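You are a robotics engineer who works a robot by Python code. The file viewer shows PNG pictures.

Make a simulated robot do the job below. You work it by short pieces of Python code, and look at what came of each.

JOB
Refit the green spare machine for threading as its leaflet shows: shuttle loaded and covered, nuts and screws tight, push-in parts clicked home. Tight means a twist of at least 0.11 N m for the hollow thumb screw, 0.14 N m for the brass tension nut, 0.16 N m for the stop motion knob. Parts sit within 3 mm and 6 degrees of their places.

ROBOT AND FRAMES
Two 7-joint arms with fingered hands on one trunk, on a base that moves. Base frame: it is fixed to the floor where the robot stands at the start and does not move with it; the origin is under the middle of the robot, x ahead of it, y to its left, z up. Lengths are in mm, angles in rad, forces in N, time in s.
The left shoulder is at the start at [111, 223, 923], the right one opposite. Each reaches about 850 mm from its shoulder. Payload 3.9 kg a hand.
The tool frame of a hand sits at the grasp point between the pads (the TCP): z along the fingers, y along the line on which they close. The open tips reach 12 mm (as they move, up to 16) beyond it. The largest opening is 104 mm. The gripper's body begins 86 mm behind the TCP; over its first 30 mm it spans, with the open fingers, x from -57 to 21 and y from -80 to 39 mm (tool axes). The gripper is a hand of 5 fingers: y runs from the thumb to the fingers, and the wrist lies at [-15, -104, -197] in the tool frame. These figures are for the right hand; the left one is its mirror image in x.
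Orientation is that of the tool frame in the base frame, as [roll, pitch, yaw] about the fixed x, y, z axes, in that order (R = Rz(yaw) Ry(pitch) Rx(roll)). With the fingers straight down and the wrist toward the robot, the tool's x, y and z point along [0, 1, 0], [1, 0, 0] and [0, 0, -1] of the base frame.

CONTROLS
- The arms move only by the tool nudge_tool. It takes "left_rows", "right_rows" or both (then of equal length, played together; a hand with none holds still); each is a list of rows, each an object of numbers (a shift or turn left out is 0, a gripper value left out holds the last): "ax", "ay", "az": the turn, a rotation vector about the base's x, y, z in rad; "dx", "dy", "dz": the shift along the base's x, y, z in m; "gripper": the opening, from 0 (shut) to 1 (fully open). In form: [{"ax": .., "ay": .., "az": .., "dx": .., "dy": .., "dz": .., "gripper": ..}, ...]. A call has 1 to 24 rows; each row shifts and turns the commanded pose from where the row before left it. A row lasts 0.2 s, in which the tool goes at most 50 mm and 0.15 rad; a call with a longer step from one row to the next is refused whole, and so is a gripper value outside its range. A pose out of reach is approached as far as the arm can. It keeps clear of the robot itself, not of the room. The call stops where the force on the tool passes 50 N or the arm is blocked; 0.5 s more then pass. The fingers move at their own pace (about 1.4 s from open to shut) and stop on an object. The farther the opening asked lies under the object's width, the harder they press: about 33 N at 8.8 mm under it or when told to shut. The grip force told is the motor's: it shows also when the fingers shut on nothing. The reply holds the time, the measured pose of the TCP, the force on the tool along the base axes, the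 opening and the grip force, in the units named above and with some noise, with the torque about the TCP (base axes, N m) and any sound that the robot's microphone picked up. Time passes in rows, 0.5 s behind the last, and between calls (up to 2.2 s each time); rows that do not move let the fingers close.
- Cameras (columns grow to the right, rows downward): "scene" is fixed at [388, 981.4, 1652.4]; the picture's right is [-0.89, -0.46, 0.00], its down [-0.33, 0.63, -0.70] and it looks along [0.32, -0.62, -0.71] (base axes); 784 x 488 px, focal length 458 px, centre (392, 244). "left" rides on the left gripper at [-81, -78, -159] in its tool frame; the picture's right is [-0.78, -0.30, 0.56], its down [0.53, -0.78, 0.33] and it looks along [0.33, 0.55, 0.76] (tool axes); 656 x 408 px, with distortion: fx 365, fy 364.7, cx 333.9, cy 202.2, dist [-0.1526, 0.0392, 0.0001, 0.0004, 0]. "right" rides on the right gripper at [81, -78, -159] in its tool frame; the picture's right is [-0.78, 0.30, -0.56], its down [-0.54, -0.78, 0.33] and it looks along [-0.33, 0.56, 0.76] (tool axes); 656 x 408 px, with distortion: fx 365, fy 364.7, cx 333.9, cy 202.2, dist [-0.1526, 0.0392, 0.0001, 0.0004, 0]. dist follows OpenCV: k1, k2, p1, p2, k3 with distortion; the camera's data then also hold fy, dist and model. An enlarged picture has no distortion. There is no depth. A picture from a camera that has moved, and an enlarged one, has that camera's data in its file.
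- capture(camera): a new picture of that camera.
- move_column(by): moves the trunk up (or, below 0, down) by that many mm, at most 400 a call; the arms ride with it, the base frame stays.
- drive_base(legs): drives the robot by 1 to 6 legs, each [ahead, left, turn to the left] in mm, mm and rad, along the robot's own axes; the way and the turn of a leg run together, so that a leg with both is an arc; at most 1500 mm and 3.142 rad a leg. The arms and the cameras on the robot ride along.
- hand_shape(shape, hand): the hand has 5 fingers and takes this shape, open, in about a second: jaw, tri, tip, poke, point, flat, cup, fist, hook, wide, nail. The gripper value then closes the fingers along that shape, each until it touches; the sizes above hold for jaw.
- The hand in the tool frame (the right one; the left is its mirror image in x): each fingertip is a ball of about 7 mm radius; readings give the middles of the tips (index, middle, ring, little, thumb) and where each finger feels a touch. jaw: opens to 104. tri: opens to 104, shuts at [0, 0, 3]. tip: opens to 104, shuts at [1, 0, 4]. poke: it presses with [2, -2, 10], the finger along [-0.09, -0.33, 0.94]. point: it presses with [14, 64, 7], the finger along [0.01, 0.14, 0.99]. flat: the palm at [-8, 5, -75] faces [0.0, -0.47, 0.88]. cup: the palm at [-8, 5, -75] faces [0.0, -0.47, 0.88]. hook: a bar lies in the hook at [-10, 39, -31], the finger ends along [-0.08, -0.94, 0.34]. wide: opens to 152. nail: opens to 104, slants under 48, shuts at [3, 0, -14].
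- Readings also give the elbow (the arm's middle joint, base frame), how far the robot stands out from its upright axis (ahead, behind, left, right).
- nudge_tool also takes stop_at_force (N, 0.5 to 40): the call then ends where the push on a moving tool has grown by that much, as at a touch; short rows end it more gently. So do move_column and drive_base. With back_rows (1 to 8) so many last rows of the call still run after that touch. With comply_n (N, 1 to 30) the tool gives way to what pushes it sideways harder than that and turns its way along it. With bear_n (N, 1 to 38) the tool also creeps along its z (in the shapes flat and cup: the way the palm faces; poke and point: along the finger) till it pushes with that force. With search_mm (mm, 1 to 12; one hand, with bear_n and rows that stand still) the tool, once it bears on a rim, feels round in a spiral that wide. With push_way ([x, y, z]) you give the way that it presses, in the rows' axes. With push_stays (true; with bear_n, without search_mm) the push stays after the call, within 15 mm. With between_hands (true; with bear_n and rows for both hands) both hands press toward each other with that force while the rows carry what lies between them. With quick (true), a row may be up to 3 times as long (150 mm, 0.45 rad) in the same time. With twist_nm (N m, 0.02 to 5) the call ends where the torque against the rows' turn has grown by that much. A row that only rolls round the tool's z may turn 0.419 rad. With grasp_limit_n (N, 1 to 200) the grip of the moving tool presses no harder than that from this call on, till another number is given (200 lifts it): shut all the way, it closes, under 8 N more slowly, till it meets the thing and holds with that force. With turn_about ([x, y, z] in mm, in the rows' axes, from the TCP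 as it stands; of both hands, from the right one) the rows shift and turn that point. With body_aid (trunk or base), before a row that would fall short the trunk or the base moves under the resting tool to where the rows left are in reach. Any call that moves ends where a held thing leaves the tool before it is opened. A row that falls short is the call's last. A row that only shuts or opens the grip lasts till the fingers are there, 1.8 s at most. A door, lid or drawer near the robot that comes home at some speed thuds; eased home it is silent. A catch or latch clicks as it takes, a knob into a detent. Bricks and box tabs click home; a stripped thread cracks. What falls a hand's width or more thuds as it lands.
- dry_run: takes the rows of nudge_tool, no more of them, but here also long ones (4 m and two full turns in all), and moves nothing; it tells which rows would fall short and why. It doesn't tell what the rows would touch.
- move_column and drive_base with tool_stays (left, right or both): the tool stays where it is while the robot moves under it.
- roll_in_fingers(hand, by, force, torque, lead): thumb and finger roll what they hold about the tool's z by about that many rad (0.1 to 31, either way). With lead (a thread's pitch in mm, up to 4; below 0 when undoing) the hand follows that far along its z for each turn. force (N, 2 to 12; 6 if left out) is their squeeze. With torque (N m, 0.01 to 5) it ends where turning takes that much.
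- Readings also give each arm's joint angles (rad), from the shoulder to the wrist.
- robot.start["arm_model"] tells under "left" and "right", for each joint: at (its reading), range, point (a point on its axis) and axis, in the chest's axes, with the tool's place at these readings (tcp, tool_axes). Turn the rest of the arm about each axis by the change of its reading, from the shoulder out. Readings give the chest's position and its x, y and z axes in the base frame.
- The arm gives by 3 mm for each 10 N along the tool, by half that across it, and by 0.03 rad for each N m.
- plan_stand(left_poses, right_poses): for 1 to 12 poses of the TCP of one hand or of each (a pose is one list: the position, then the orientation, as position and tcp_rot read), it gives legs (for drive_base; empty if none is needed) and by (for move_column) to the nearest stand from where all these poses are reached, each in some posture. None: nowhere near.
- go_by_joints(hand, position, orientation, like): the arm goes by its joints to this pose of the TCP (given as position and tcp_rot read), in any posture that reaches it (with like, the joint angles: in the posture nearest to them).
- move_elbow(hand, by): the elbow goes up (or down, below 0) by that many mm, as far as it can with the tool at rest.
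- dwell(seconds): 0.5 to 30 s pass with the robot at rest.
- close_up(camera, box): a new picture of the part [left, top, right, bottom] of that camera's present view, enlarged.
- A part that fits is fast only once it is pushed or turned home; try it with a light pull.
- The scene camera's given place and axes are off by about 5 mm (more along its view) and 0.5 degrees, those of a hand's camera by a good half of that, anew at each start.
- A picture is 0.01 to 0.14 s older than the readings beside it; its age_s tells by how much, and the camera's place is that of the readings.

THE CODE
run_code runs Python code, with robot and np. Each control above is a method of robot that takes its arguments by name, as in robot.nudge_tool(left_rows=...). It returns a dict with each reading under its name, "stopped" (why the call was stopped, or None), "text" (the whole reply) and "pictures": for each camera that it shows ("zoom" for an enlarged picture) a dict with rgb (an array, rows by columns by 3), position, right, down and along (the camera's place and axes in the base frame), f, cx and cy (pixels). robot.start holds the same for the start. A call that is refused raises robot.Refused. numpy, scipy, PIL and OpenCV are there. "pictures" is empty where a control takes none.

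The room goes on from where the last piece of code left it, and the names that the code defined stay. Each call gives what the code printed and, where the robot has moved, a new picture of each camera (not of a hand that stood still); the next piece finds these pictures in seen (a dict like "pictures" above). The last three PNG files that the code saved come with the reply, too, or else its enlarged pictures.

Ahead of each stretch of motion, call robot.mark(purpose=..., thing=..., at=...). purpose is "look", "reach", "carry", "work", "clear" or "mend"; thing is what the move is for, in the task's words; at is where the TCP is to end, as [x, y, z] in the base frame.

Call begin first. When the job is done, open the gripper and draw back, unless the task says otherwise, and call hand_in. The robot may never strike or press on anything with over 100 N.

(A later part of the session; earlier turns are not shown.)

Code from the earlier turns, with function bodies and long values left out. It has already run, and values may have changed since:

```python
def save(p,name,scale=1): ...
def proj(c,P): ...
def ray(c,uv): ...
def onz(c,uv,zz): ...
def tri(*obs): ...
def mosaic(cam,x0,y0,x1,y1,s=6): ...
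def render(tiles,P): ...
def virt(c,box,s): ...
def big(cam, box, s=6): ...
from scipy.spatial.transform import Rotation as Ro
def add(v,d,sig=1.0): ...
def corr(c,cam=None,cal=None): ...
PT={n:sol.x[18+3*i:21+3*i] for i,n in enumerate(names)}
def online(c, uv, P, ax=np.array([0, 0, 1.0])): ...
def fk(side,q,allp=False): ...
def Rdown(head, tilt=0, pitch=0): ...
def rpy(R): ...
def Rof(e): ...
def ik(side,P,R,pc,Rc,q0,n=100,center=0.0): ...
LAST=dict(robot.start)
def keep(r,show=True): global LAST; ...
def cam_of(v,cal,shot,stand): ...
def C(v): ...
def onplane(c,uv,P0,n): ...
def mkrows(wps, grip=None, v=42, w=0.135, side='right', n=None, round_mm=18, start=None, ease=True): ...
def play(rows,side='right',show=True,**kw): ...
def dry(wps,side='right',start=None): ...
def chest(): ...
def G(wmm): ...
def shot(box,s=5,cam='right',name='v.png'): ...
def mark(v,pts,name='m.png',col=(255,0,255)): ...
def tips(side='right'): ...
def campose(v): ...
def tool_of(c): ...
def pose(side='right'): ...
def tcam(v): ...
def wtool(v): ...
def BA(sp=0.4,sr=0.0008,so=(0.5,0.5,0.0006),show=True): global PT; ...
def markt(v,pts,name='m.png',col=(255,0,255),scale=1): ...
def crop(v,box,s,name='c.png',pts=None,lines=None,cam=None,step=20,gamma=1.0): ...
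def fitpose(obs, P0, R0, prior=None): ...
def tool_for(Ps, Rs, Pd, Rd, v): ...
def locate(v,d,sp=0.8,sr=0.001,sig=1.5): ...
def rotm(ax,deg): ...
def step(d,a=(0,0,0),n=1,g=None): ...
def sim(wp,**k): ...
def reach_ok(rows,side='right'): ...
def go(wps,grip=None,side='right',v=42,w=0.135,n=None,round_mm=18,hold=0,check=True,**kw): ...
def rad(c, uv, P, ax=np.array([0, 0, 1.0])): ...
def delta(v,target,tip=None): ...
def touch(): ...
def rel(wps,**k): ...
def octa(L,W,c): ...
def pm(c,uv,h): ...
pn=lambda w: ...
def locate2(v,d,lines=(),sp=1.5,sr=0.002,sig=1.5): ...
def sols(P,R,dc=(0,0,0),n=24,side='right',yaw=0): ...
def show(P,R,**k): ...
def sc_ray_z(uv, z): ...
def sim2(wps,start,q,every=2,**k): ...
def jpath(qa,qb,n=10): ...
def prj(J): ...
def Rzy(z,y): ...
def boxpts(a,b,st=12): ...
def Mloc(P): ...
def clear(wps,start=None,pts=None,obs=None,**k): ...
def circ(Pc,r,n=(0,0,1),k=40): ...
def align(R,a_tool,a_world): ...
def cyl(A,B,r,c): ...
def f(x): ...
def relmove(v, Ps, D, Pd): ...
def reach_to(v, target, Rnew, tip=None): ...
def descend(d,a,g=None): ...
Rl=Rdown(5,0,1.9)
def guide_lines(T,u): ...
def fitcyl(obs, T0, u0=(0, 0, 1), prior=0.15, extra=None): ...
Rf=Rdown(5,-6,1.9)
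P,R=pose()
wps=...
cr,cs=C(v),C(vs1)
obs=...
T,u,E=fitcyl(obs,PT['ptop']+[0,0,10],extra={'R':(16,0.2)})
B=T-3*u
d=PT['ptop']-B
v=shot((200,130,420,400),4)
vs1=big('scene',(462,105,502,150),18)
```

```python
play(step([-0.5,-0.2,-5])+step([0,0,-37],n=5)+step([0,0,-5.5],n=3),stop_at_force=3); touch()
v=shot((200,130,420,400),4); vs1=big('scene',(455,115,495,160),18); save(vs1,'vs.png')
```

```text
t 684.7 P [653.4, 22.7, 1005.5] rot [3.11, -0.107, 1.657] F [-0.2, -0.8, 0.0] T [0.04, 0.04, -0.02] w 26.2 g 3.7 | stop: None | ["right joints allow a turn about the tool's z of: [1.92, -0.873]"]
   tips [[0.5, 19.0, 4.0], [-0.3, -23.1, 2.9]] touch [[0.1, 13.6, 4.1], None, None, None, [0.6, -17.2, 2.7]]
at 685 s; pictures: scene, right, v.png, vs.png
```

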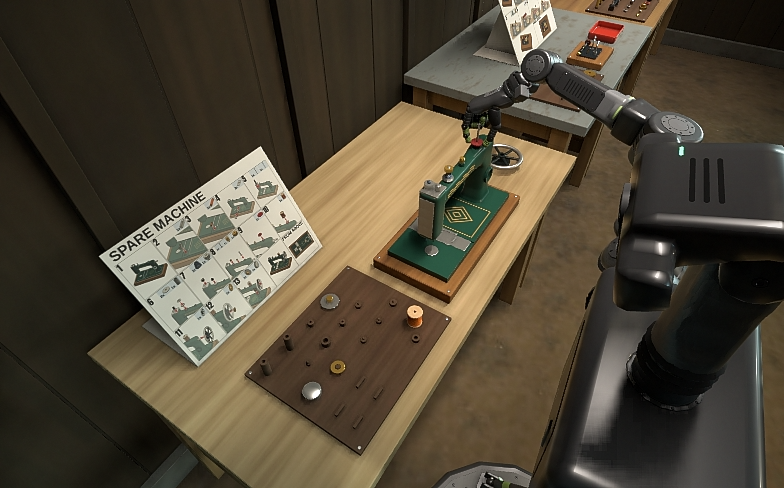

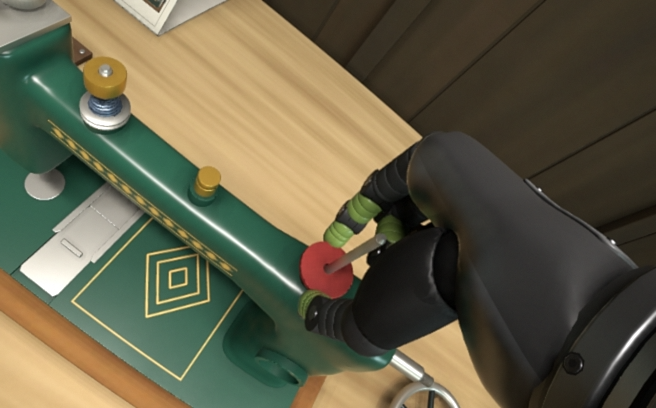

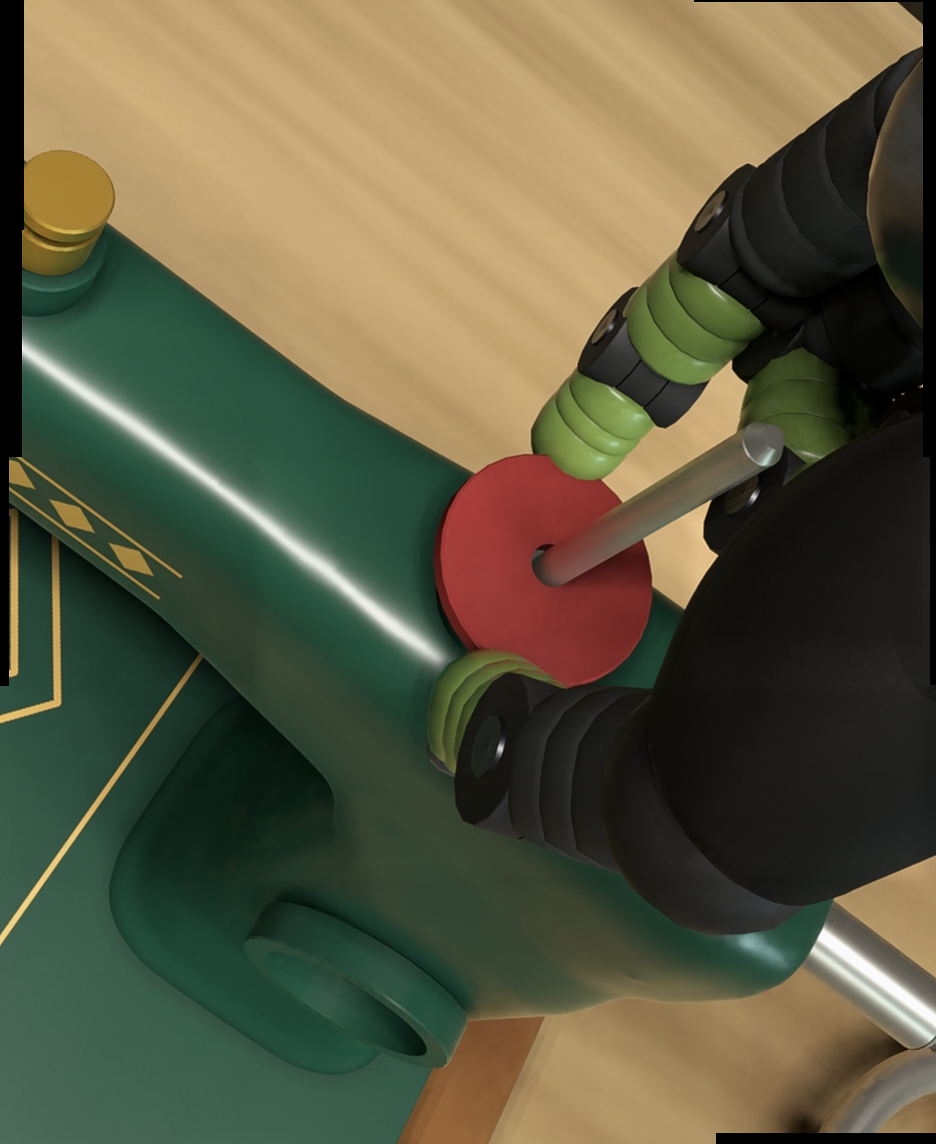

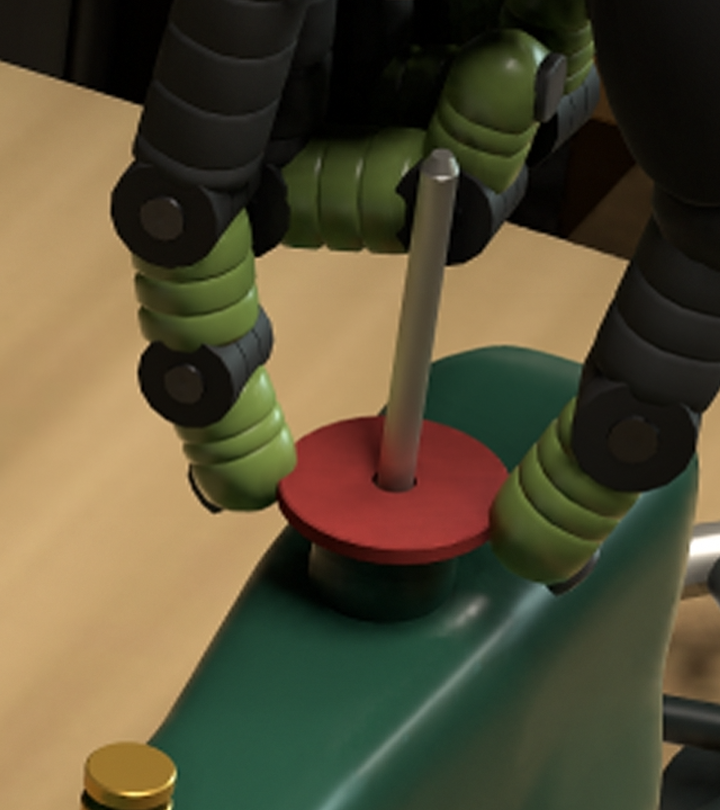

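```python
P,R=pose()
wps=[((660,100,1085),Rdown(5,-2,1.9)),((640,310,1062),Rl),((624,415,930),Rl),((623.5,427.7,839),Rl)]
sim2(wps,(P+[0,0,68],R),np.array(LAST['right_joint angles'])); clear(wps,(P+[0,0,68],R))
```

```text
[ 655.   39. 1076.] [ 1.01  1.55 -0.52  1.25  1.75 -1.37 -0.36] 0.0 [ 290.  110. 1153.]
[ 658.  112. 1083.] [ 0.96  1.64 -0.55  1.58  1.72 -1.25 -0.1 ] 0.0 [ 267.  109. 1170.]
[ 651.  194. 1075.] [ 0.94  1.67 -0.55  1.88  1.64 -1.19  0.18] 0.0 [ 258.  110. 1177.]
[ 643.  275. 1066.] [ 0.94  1.56 -0.5   2.12  1.46 -1.3   0.49] 0.0 [ 286.  110. 1155.]
[ 636.  339. 1025.] [ 0.91  1.43 -0.54  2.3   1.26 -1.36  0.73] 0.0 [ 319.  114. 1126.]
[628. 390. 961.] [ 0.82  1.29 -0.66  2.41  0.98 -1.38  0.92] 0.0 [ 347.  125. 1087.]
[624. 421. 888.] [ 0.67  1.18 -0.8   2.42  0.68 -1.34  1.02] 0.0 [ 357.  140. 1044.]
[623. 428. 839.] [ 0.57  1.13 -0.88  2.36  0.51 -1.26  1.05] 0.0 [ 352.  147. 1023.]
clearance {}
at 685 s; pictures: none, as the robot has not moved
```

```python
robot.mark(purpose='clear',thing='red felt',at=(P+[0,0,68]).round().tolist())
play([{'gripper':G(48)},{}]+step([0,-1,14])+step([0,-1,30])+step([0,0,24]))
vsf=big('scene',(455,115,495,160),18); save(vsf,'vs0.png')
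robot.mark(purpose='reach',thing='spool',at=[623,428,803])
go(wps)
v=shot((120,60,420,400),3.5); mark(v,{k:PT[k] for k in ['spool','gh','cover','d1','d2','ph','tfr','sfl']})
vs2=big('scene',(398,298,432,334),18); save(vs2,'vs.png')
```

```text
t 687.3 P [654.1, 21.3, 1073.5] rot [3.109, -0.105, 1.654] F [0.1, 0.0, 0.5] T [0.02, 0.0, 0.03] w 48.0 g 0.0 | stop: None | ["right joints allow a turn about the tool's z of: [1.745, -0.698]"]
t 691.4 P [623.6, 425.6, 840.0] rot [3.108, 0.001, 1.659] F [0.9, -0.9, -0.5] T [-0.01, -0.01, 0.03] w 48.0 g 0.1 | stop: None | ["right joints allow a turn about the tool's z of: [0.873, -4.189]"]
  err [-1.6 -1.5  1.8] [-0.002  0.001  0.   ] q [0.658, 1.175, -0.969, 2.37, 0.52, -1.232, 1.093] elb [356.9, 141.7, 1037.7]
spool [706.2 800.2]; gh [621.2 132.9]; cover [843.9  95.1]; d1 [639.7 446. ]; d2 [417.8 241.5]; tfr [ 632.9 1279.6]; sfl [ 994.2 1298.5];
at 691 s; pictures: scene, right, v.png, m.png, vs.png
```

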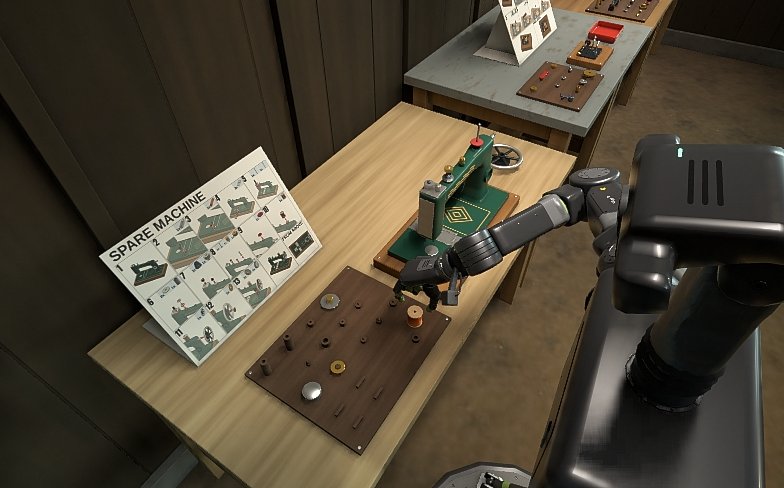

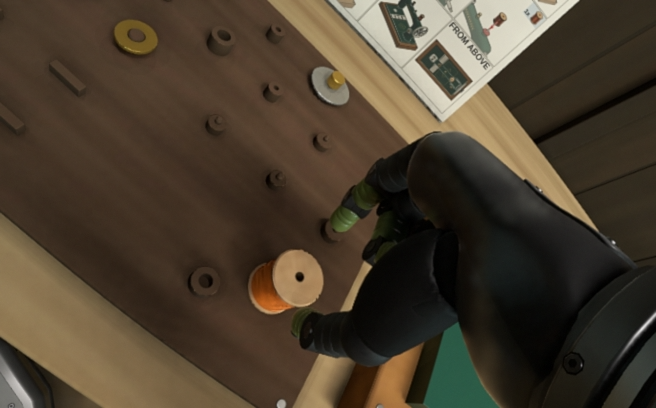

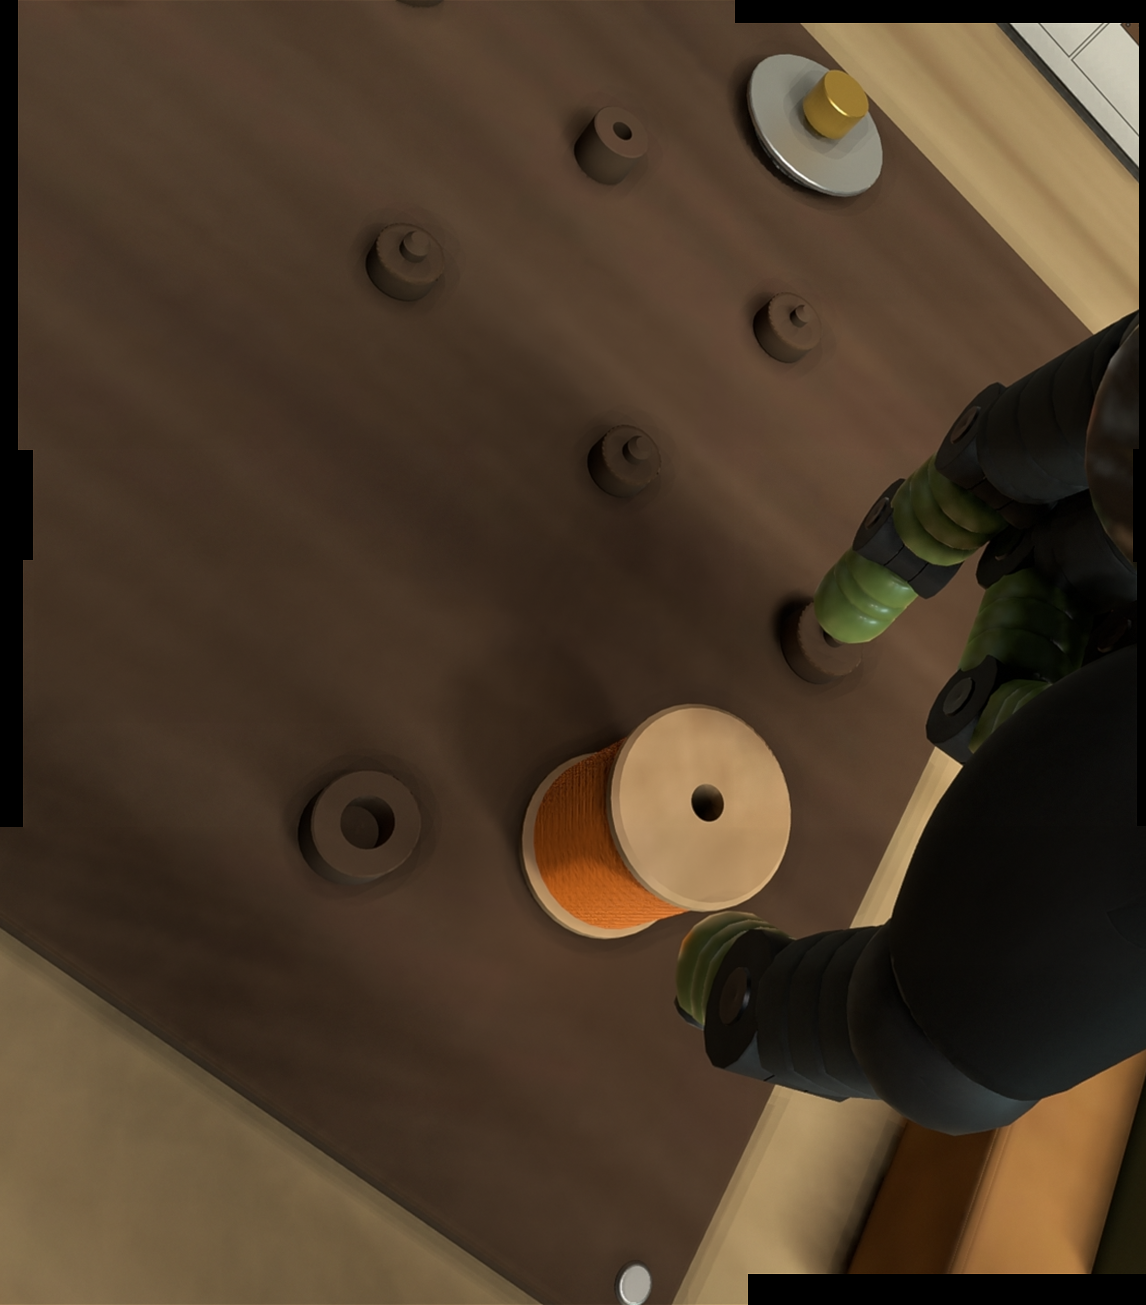

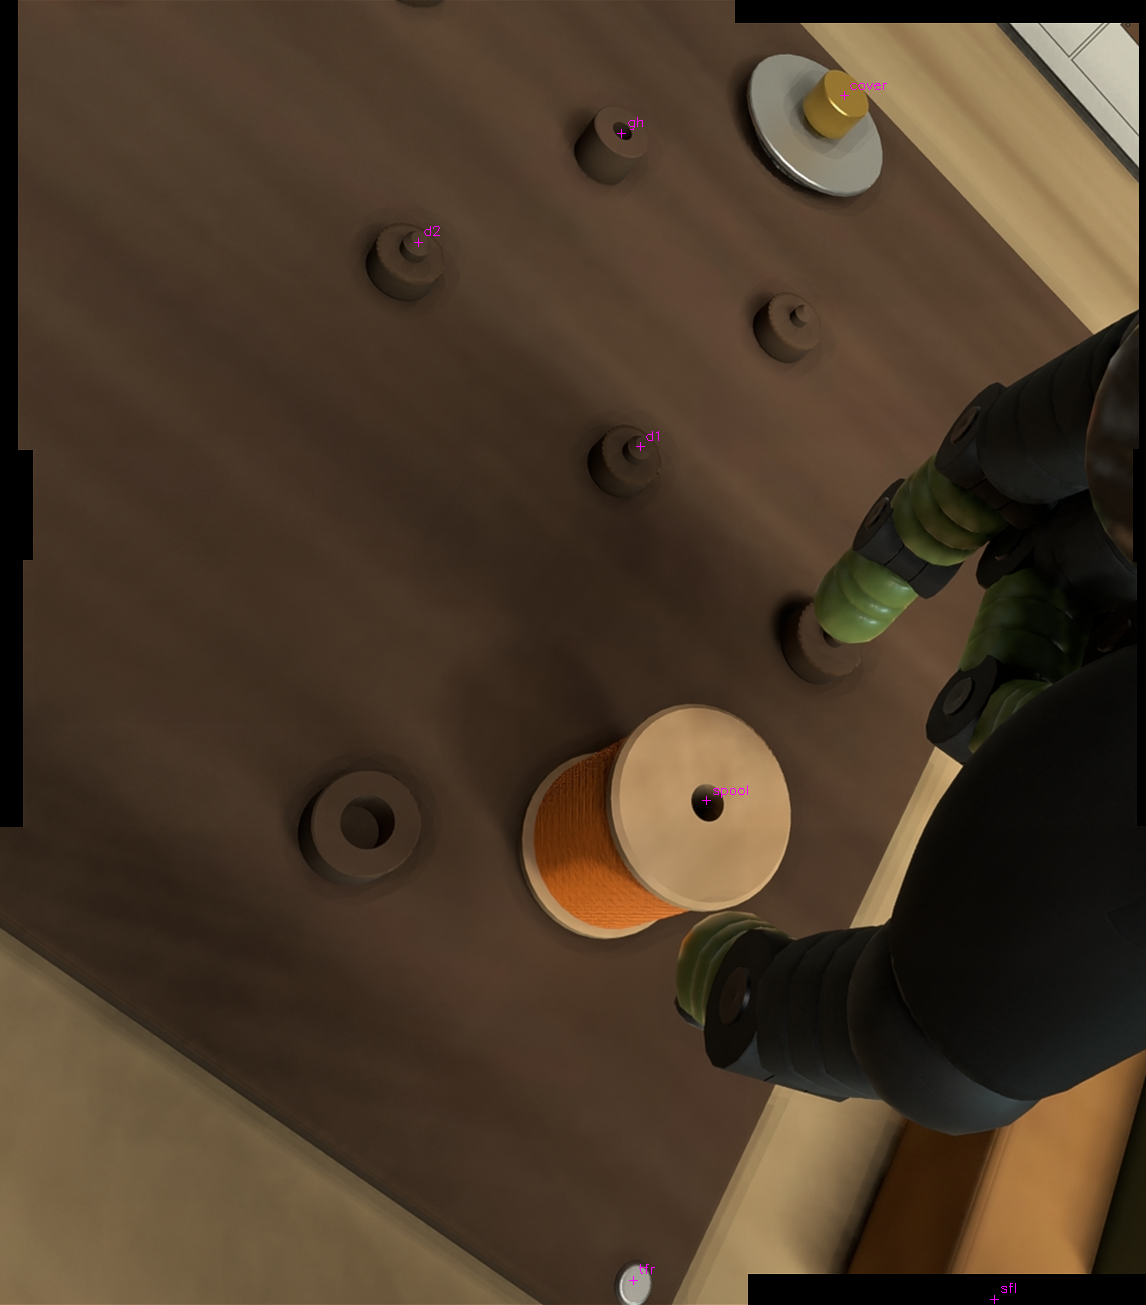

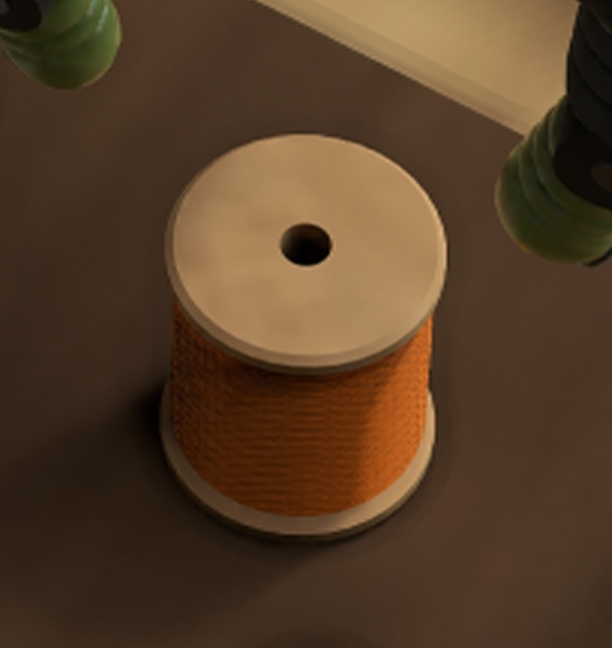

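```python
locate2(v,{'spool':(707.5,802.5),'gh':(622,130),'cover':(846,95),'d1':(640,447),'d2':(418,242),'tfr':(634,1283)},sp=2,sr=0.003)
cr,cs=C(v),C(vs2); vS=v
obs=[(cr,'p',0,0,[(707.5,802.5)]),(cs,'p',0,0,[(305.5,244.5)]),(cr,'c',1,'R',[(690,704),(791,815),(700,911),(610,795)]),(cs,'c',1,'R',[(166,245),(448,250)]),(cs,'c','H','R',[(300,541)]),(cr,'c','H','R',[(519,850),(600,939)])]
T,u,E=fitcyl(obs,PT['spool'],prior=0.003,extra={'R':(17,1),'H':(40,2)})
d,a=reach_to(v,T-[0,0,12],Rl,np.array([0.5,-0.7,3.3])); print(d.round(1),a.round(3))
play(descend(d,a)+[{}]+[{'gripper':0}]+[{}]*2,grasp_limit_n=5.5); touch()
v=shot((200,130,420,400),4)
```

```text
shot [-0.2385 -0.4032  0.8684 -0.0009 -0.0003 -0.0003] res px [ 0.  -0.1  0.1  2.1 -0.7 -0.8  0.7 -0.6  0.  -0.8 -0.2  0.2]
T [621.75 427.73 810.54] u [-0.     0.001  1.   ] {'R': 17.43, 'H': 38.91} res [-0.03  0.14  0.12 -0.06 -0.02  0.05  0.07  0.05 -0.13  0.04  0.05 -0.09  0.  ]
[ -0.2   1.2 -38.2] [ 0.003 -0.002  0.   ]
t 694.4 P [624.1, 427.6, 802.0] rot [3.108, 0.001, 1.659] F [0.3, 0.7, 0.5] T [0.02, 0.01, -0.02] w 27.6 g 5.4 | stop: None | ["right joints allow a turn about the tool's z of: [0.873, -4.189]"]
   tips [[0.8, 20.4, 3.9], [-0.4, -23.2, 2.7]] touch [[-0.1, 14.9, 4.4], None, None, None, [1.0, -17.1, 3.4]]
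at 694 s; pictures: scene, right, v.png
```

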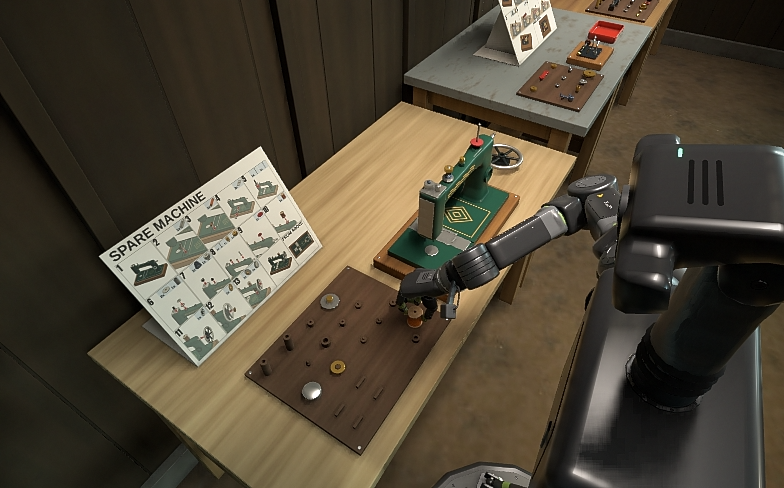

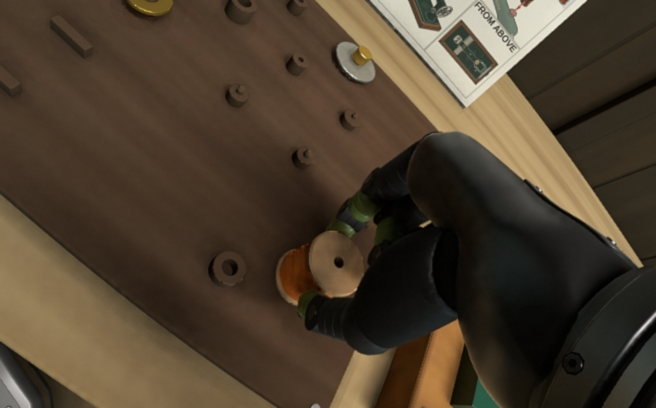

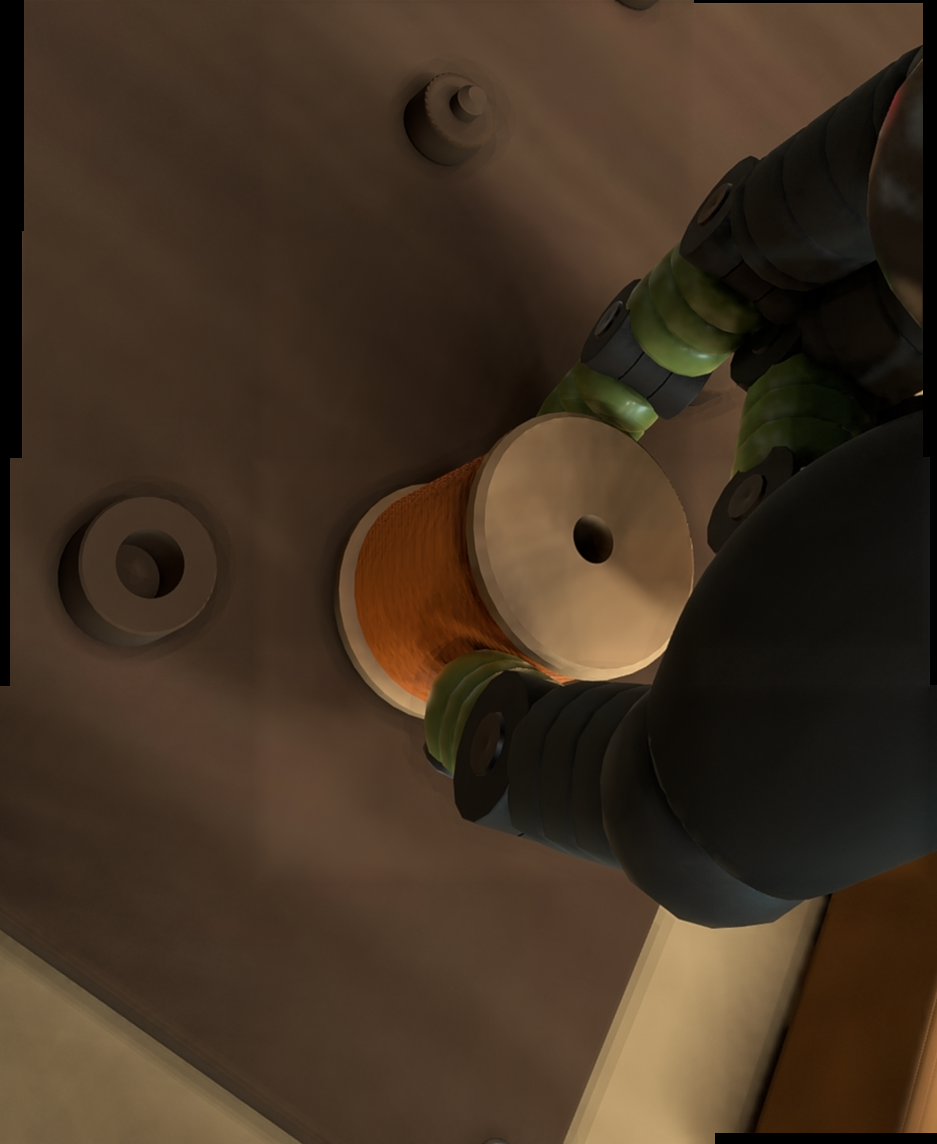

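```python
P,R=pose()
robot.mark(purpose='carry',thing='spool',at=[654,22,1035])
wps=[(P+[0,0,45],None),((630,395,985),None),((640,320,1080),None),((651,100,1104),None),((653.7,30,1104),None),((653.7,21.8,1094),Rl)]
go(wps,round_mm=14); touch()
v=shot((100,100,420,408),4); mark(v,{k:PT[k] for k in ['stud','gtop','ptop','df','dl','dr','gfl','gfr','b2']})
vs1=big('scene',(462,95,502,145),18); save(vs1,'vs.png')
```

```text
t 699.0 P [655.4, 22.2, 1092.3] rot [3.104, 0.005, 1.659] F [-0.6, 0.2, -0.3] T [0.0, -0.01, 0.02] w 27.6 g 5.4 | stop: None | ["right joints allow a turn about the tool's z of: [1.571, -0.873]"]
  err [ 1.  -0.7 -0.6] [-0.003 -0.004  0.001] q [1.091, 1.506, -0.494, 1.22, 1.613, -1.435, -0.405] elb [303.6, 115.8, 1146.8]
   tips [[0.8, 20.4, 3.9], [-0.4, -23.2, 2.7]] touch [[0.2, 15.8, 4.8], None, None, None, [1.1, -17.0, 3.7]]
stud [  0.5 174.7]; gtop [366.5 528.7]; ptop [876.1 770.1]; df [ 93.9 933.3]; dl [117.7 697.8]; dr [348.4 867.9]; gfr [ 207.  1168.8]; b2 [725.1 829.2];
at 699 s; pictures: scene, right, v.png, m.png, vs.png
```

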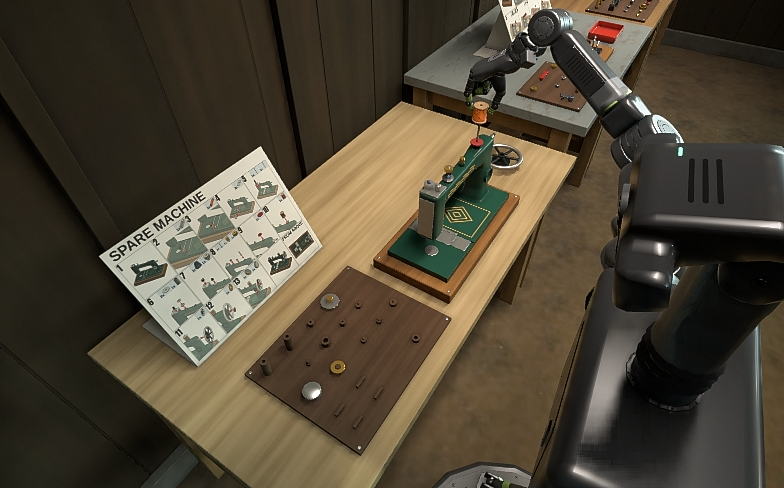

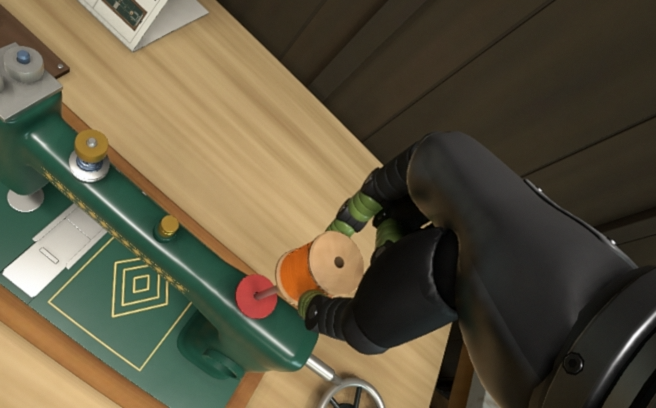

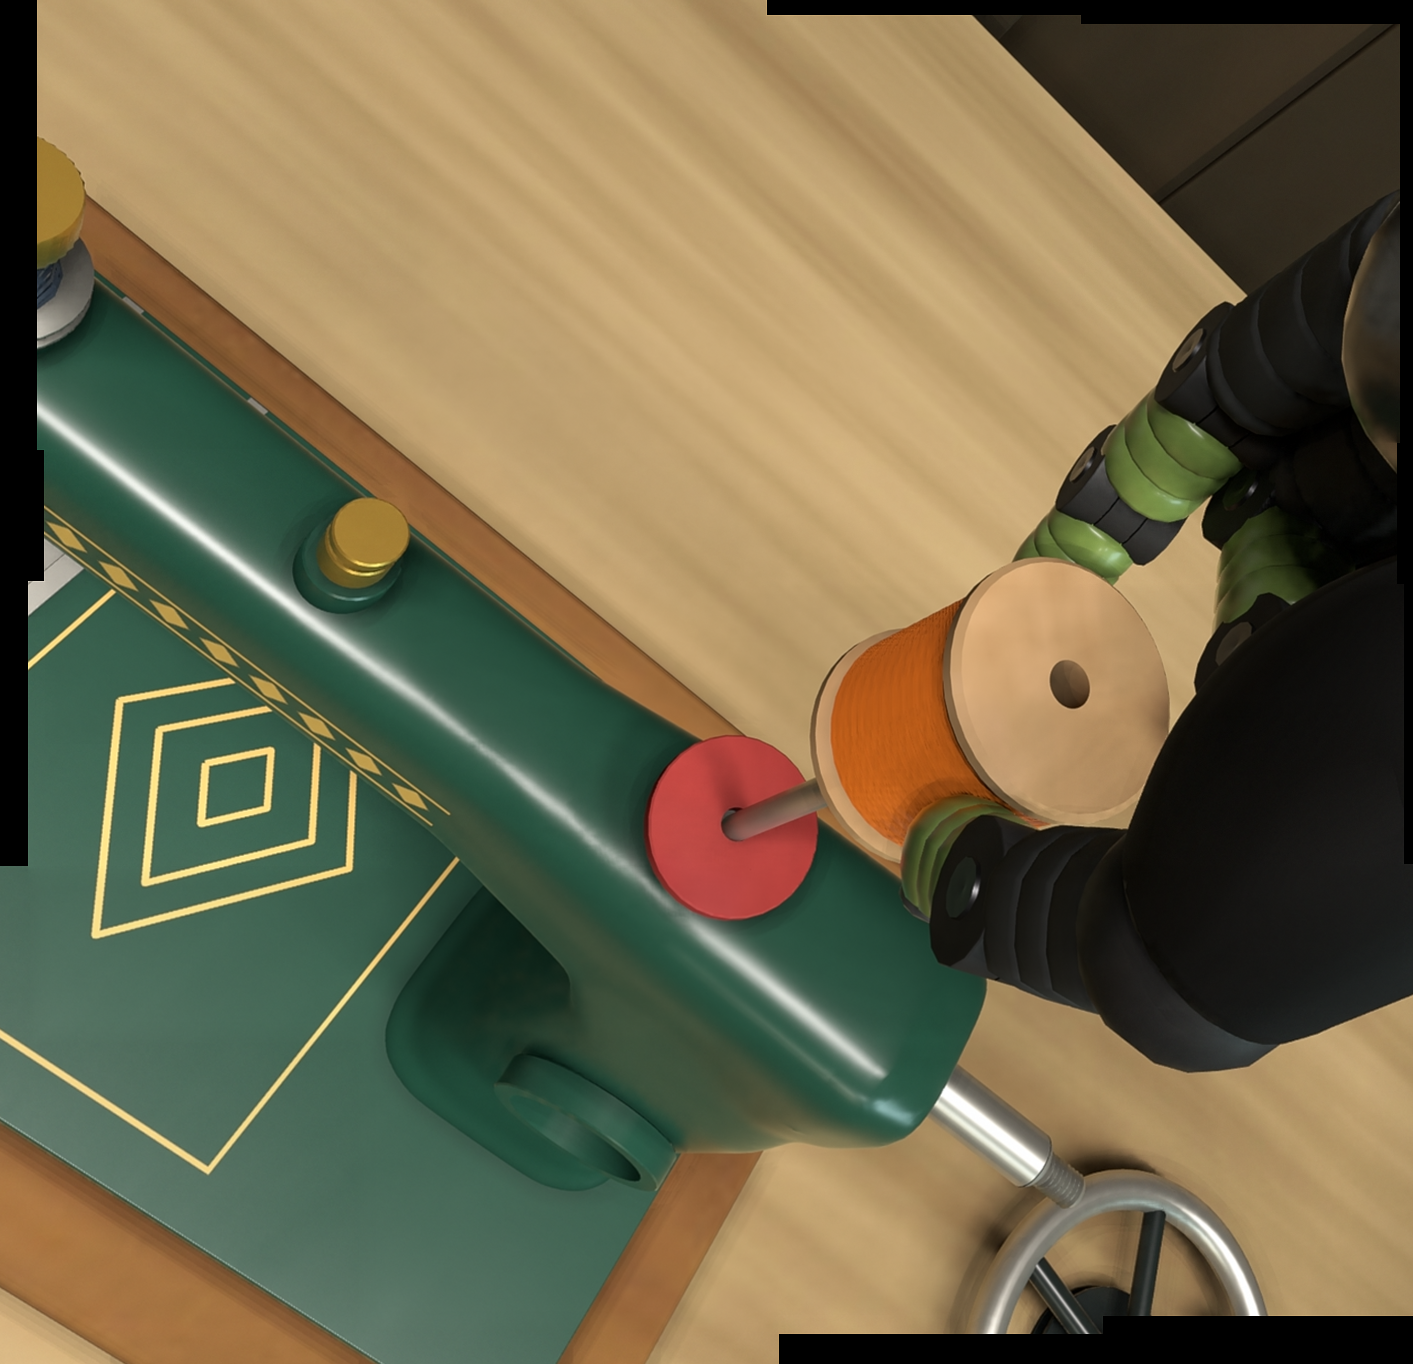

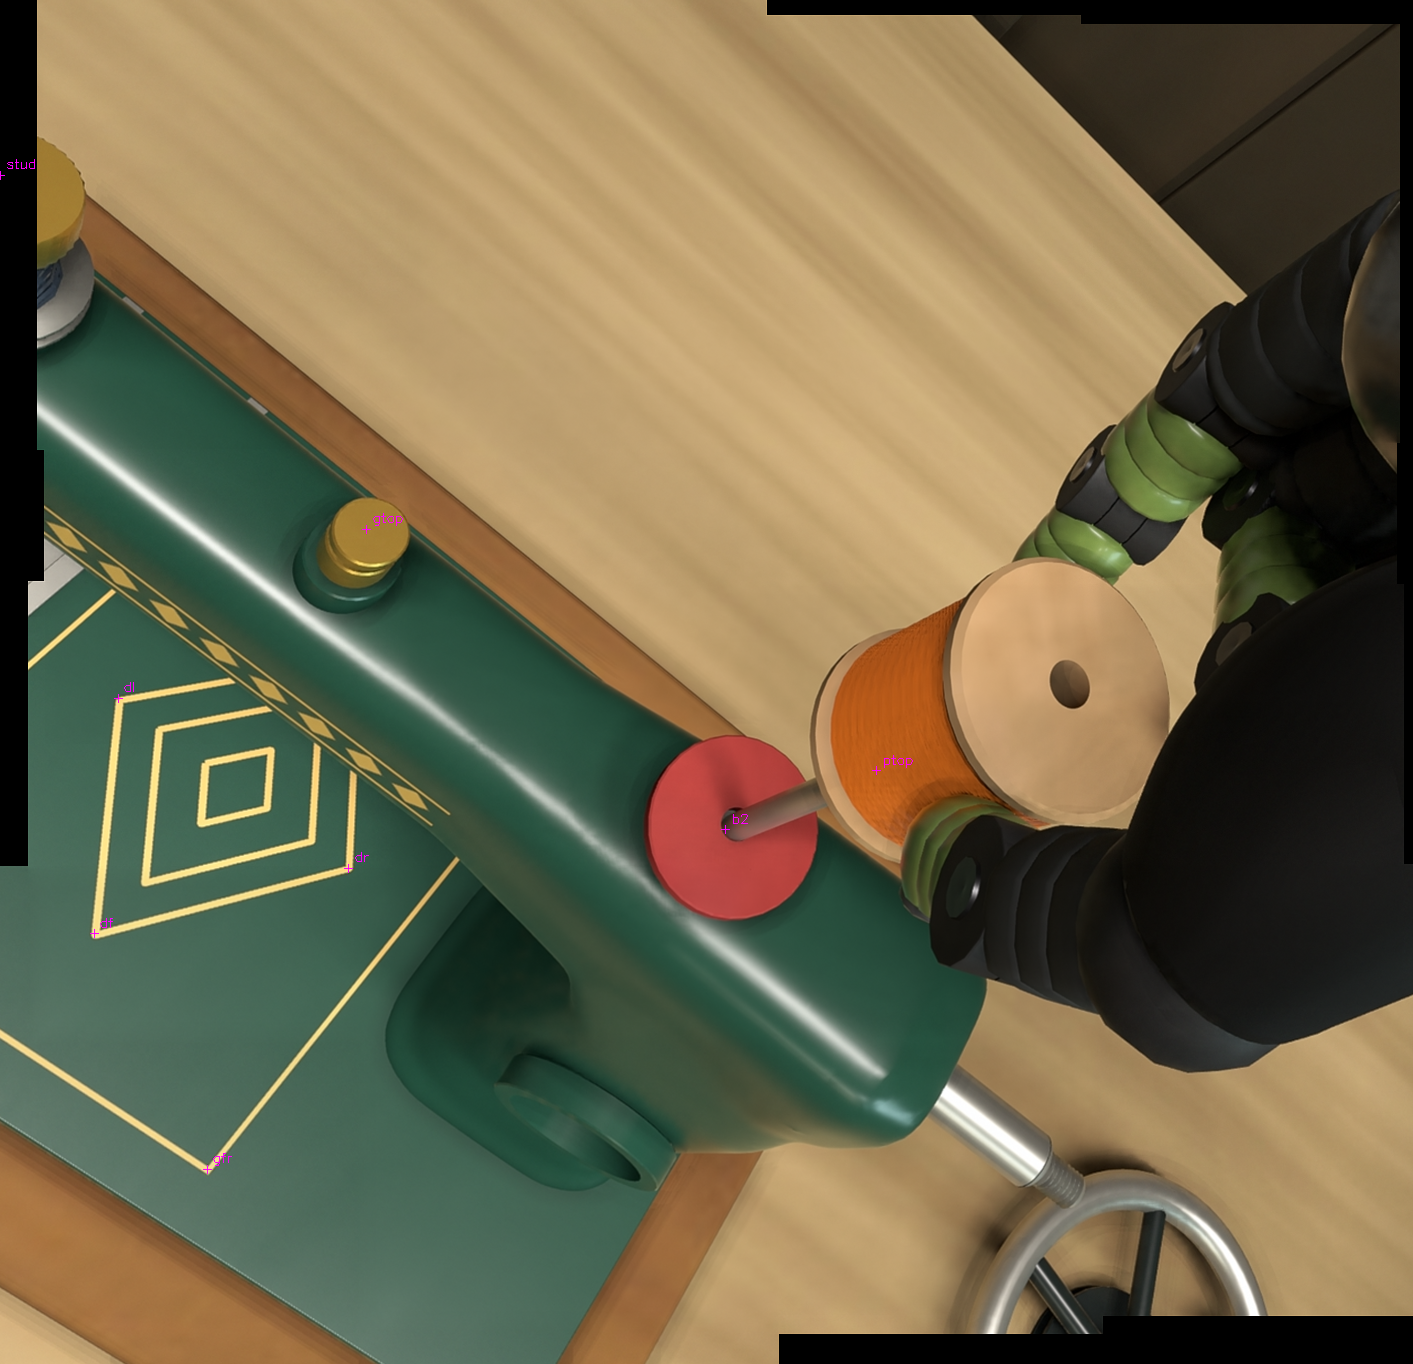

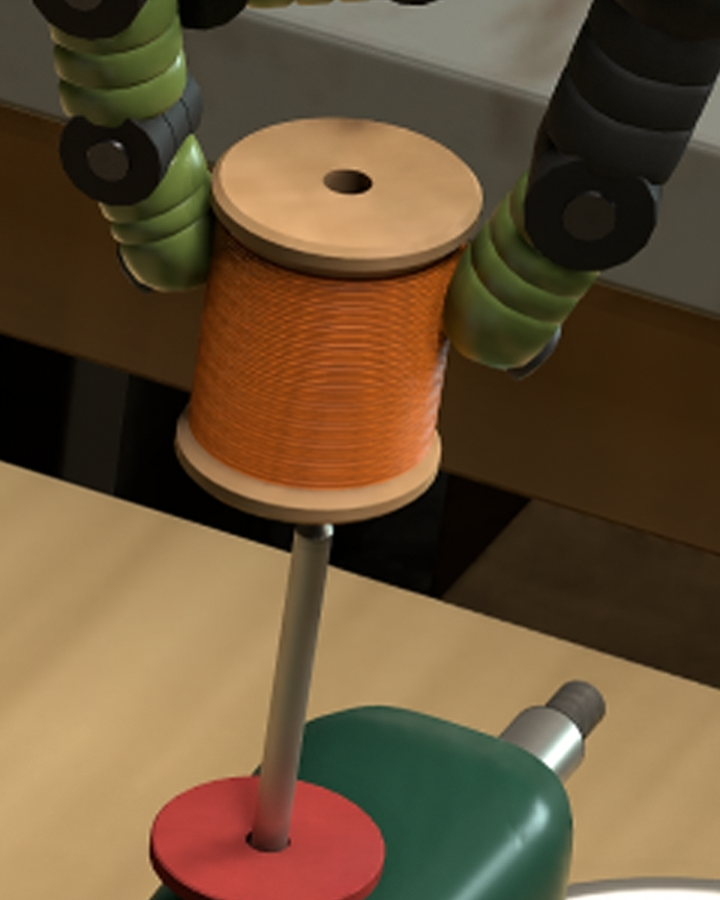

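```python
locate2(v,{'gtop':(371,533),'df':(96,935),'dl':(120,700),'dr':(350,869),'gfr':(208,1170)},lines=[(PT['b2'],PT['ptop'],[(745,821),(810,796)])],sp=2,sr=0.003)
cr,cs=C(v),C(vs1); vW3=v; vsW3=vs1
print('felt',tri((cr,(735,824)),(cs,(268,841))),'pin',proj(cs,PT['ptop']).round(1),proj(cs,PT['ptop']-[0,0,10]).round(1))
obs=[(cr,'p',0,0,[(1069.7,684)]),(cs,'p',0,0,[(347.5,181.5)]),(cr,'c',1,'R',[(1045,557.5),(1169,700)]),(cs,'c',1,'R',[(212,185),(484,198)]),(cs,'c','H','R',[(320,523),(230,503),(400,505),(175,445),(441,462)]),(cr,'c','H','R',[(810.5,740),(850,830)])]
T,u,E=fitcyl(obs,PT['ptop']+[0,0,48],extra={'R':(17.4,0.2),'H':(39,0.5)})
B=T-40*u; print(B.round(2),(PT['ptop']-B).round(2))
L=[circ(T-u,E['R'],u),circ(T-39*u,E['R'],u),circ(PT['ptop']-[0,0,2.5],2.5,[0,0,1])]
crop(vs1,(150,100,510,580),2,'c1.png',lines=L,step=40);
```

```text
shot [-0.0717 -0.1556 -2.1109  0.0017  0.0016  0.0004] res px [-0.9 -1.3  0.3 -0.2 -0.2  0.2 -0.5  0.5  0.9 -0.7 -1.1 -0.7]
felt (array([ 652.4,   22.2, 1002.9]), array([0., 0.])) pin [318.9 511.3] [309.2 577.1]
T [ 654.93   21.2  1101.69] u [-0.013  0.02   1.   ] {'R': 17.51, 'H': 39.61} res [-0.32  0.11  0.01 -0.33  0.14  0.07 -0.19  0.09  0.25  0.07 -0.12 -0.13  0.21  0.23 -0.44]
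[ 655.45   20.39 1061.7 ] [-3.35  1.51 -7.5 ]
at 699 s; pictures: c1.png
```

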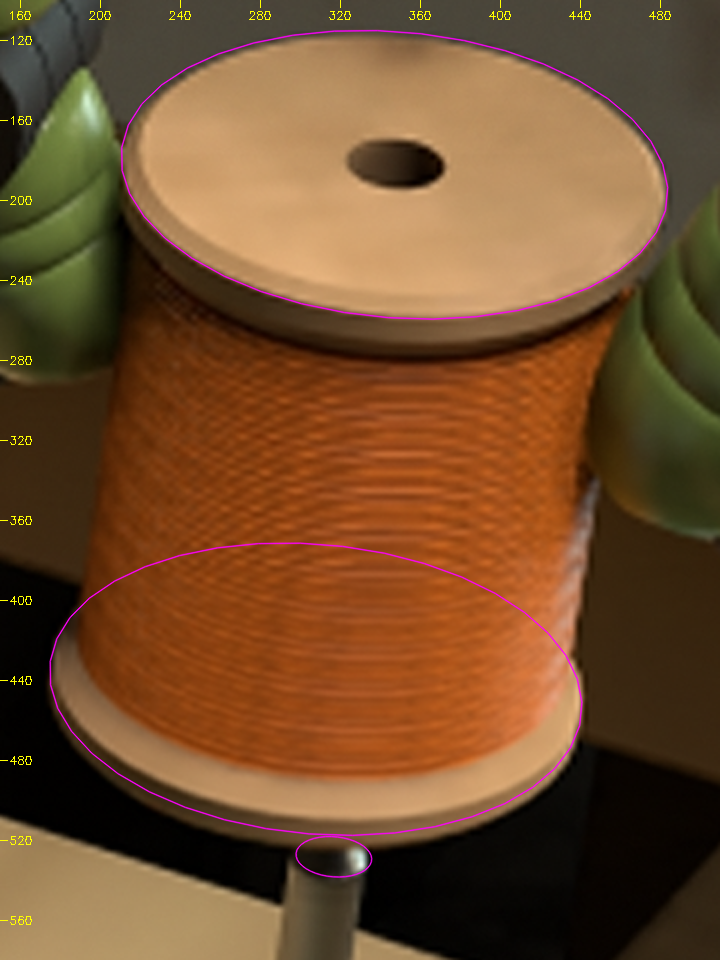

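```python
PT['ptop']=np.array([652.4,21.9,1053.9])
D=Ro.from_rotvec(np.cross(u,[0,0,1])*0.6).as_matrix()
d,a=relmove(v,B+[0,0.3,0],D,PT['ptop']+[0,0,1.5]); print(d.round(2),a.round(3))
play(step([d[0],d[1],d[2]*0.6],a)+step([0,0,d[2]*0.4])+[{}]+step([0,0,-9],n=4),stop_at_force=2); touch()
v=shot((200,130,420,400),4); vs1=big('scene',(462,95,502,145),18); save(vs1,'vs.png')
```

```text
[-2.79  0.81 -6.29] [0.012 0.008 0.   ]
t 700.7 P [652.6, 22.8, 1077.6] rot [3.11, -0.01, 1.662] F [0.2, 0.0, -0.6] T [-0.03, -0.01, 0.05] w 27.6 g 5.4 | stop: None | ["right joints allow a turn about the tool's z of: [1.745, -0.873]"]
   tips [[0.8, 20.4, 3.9], [-0.4, -23.2, 2.7]] touch [[-0.6, 15.4, 3.4], None, None, None, [0.8, -16.8, 3.5]]
at 701 s; pictures: scene, right, v.png, vs.png
```

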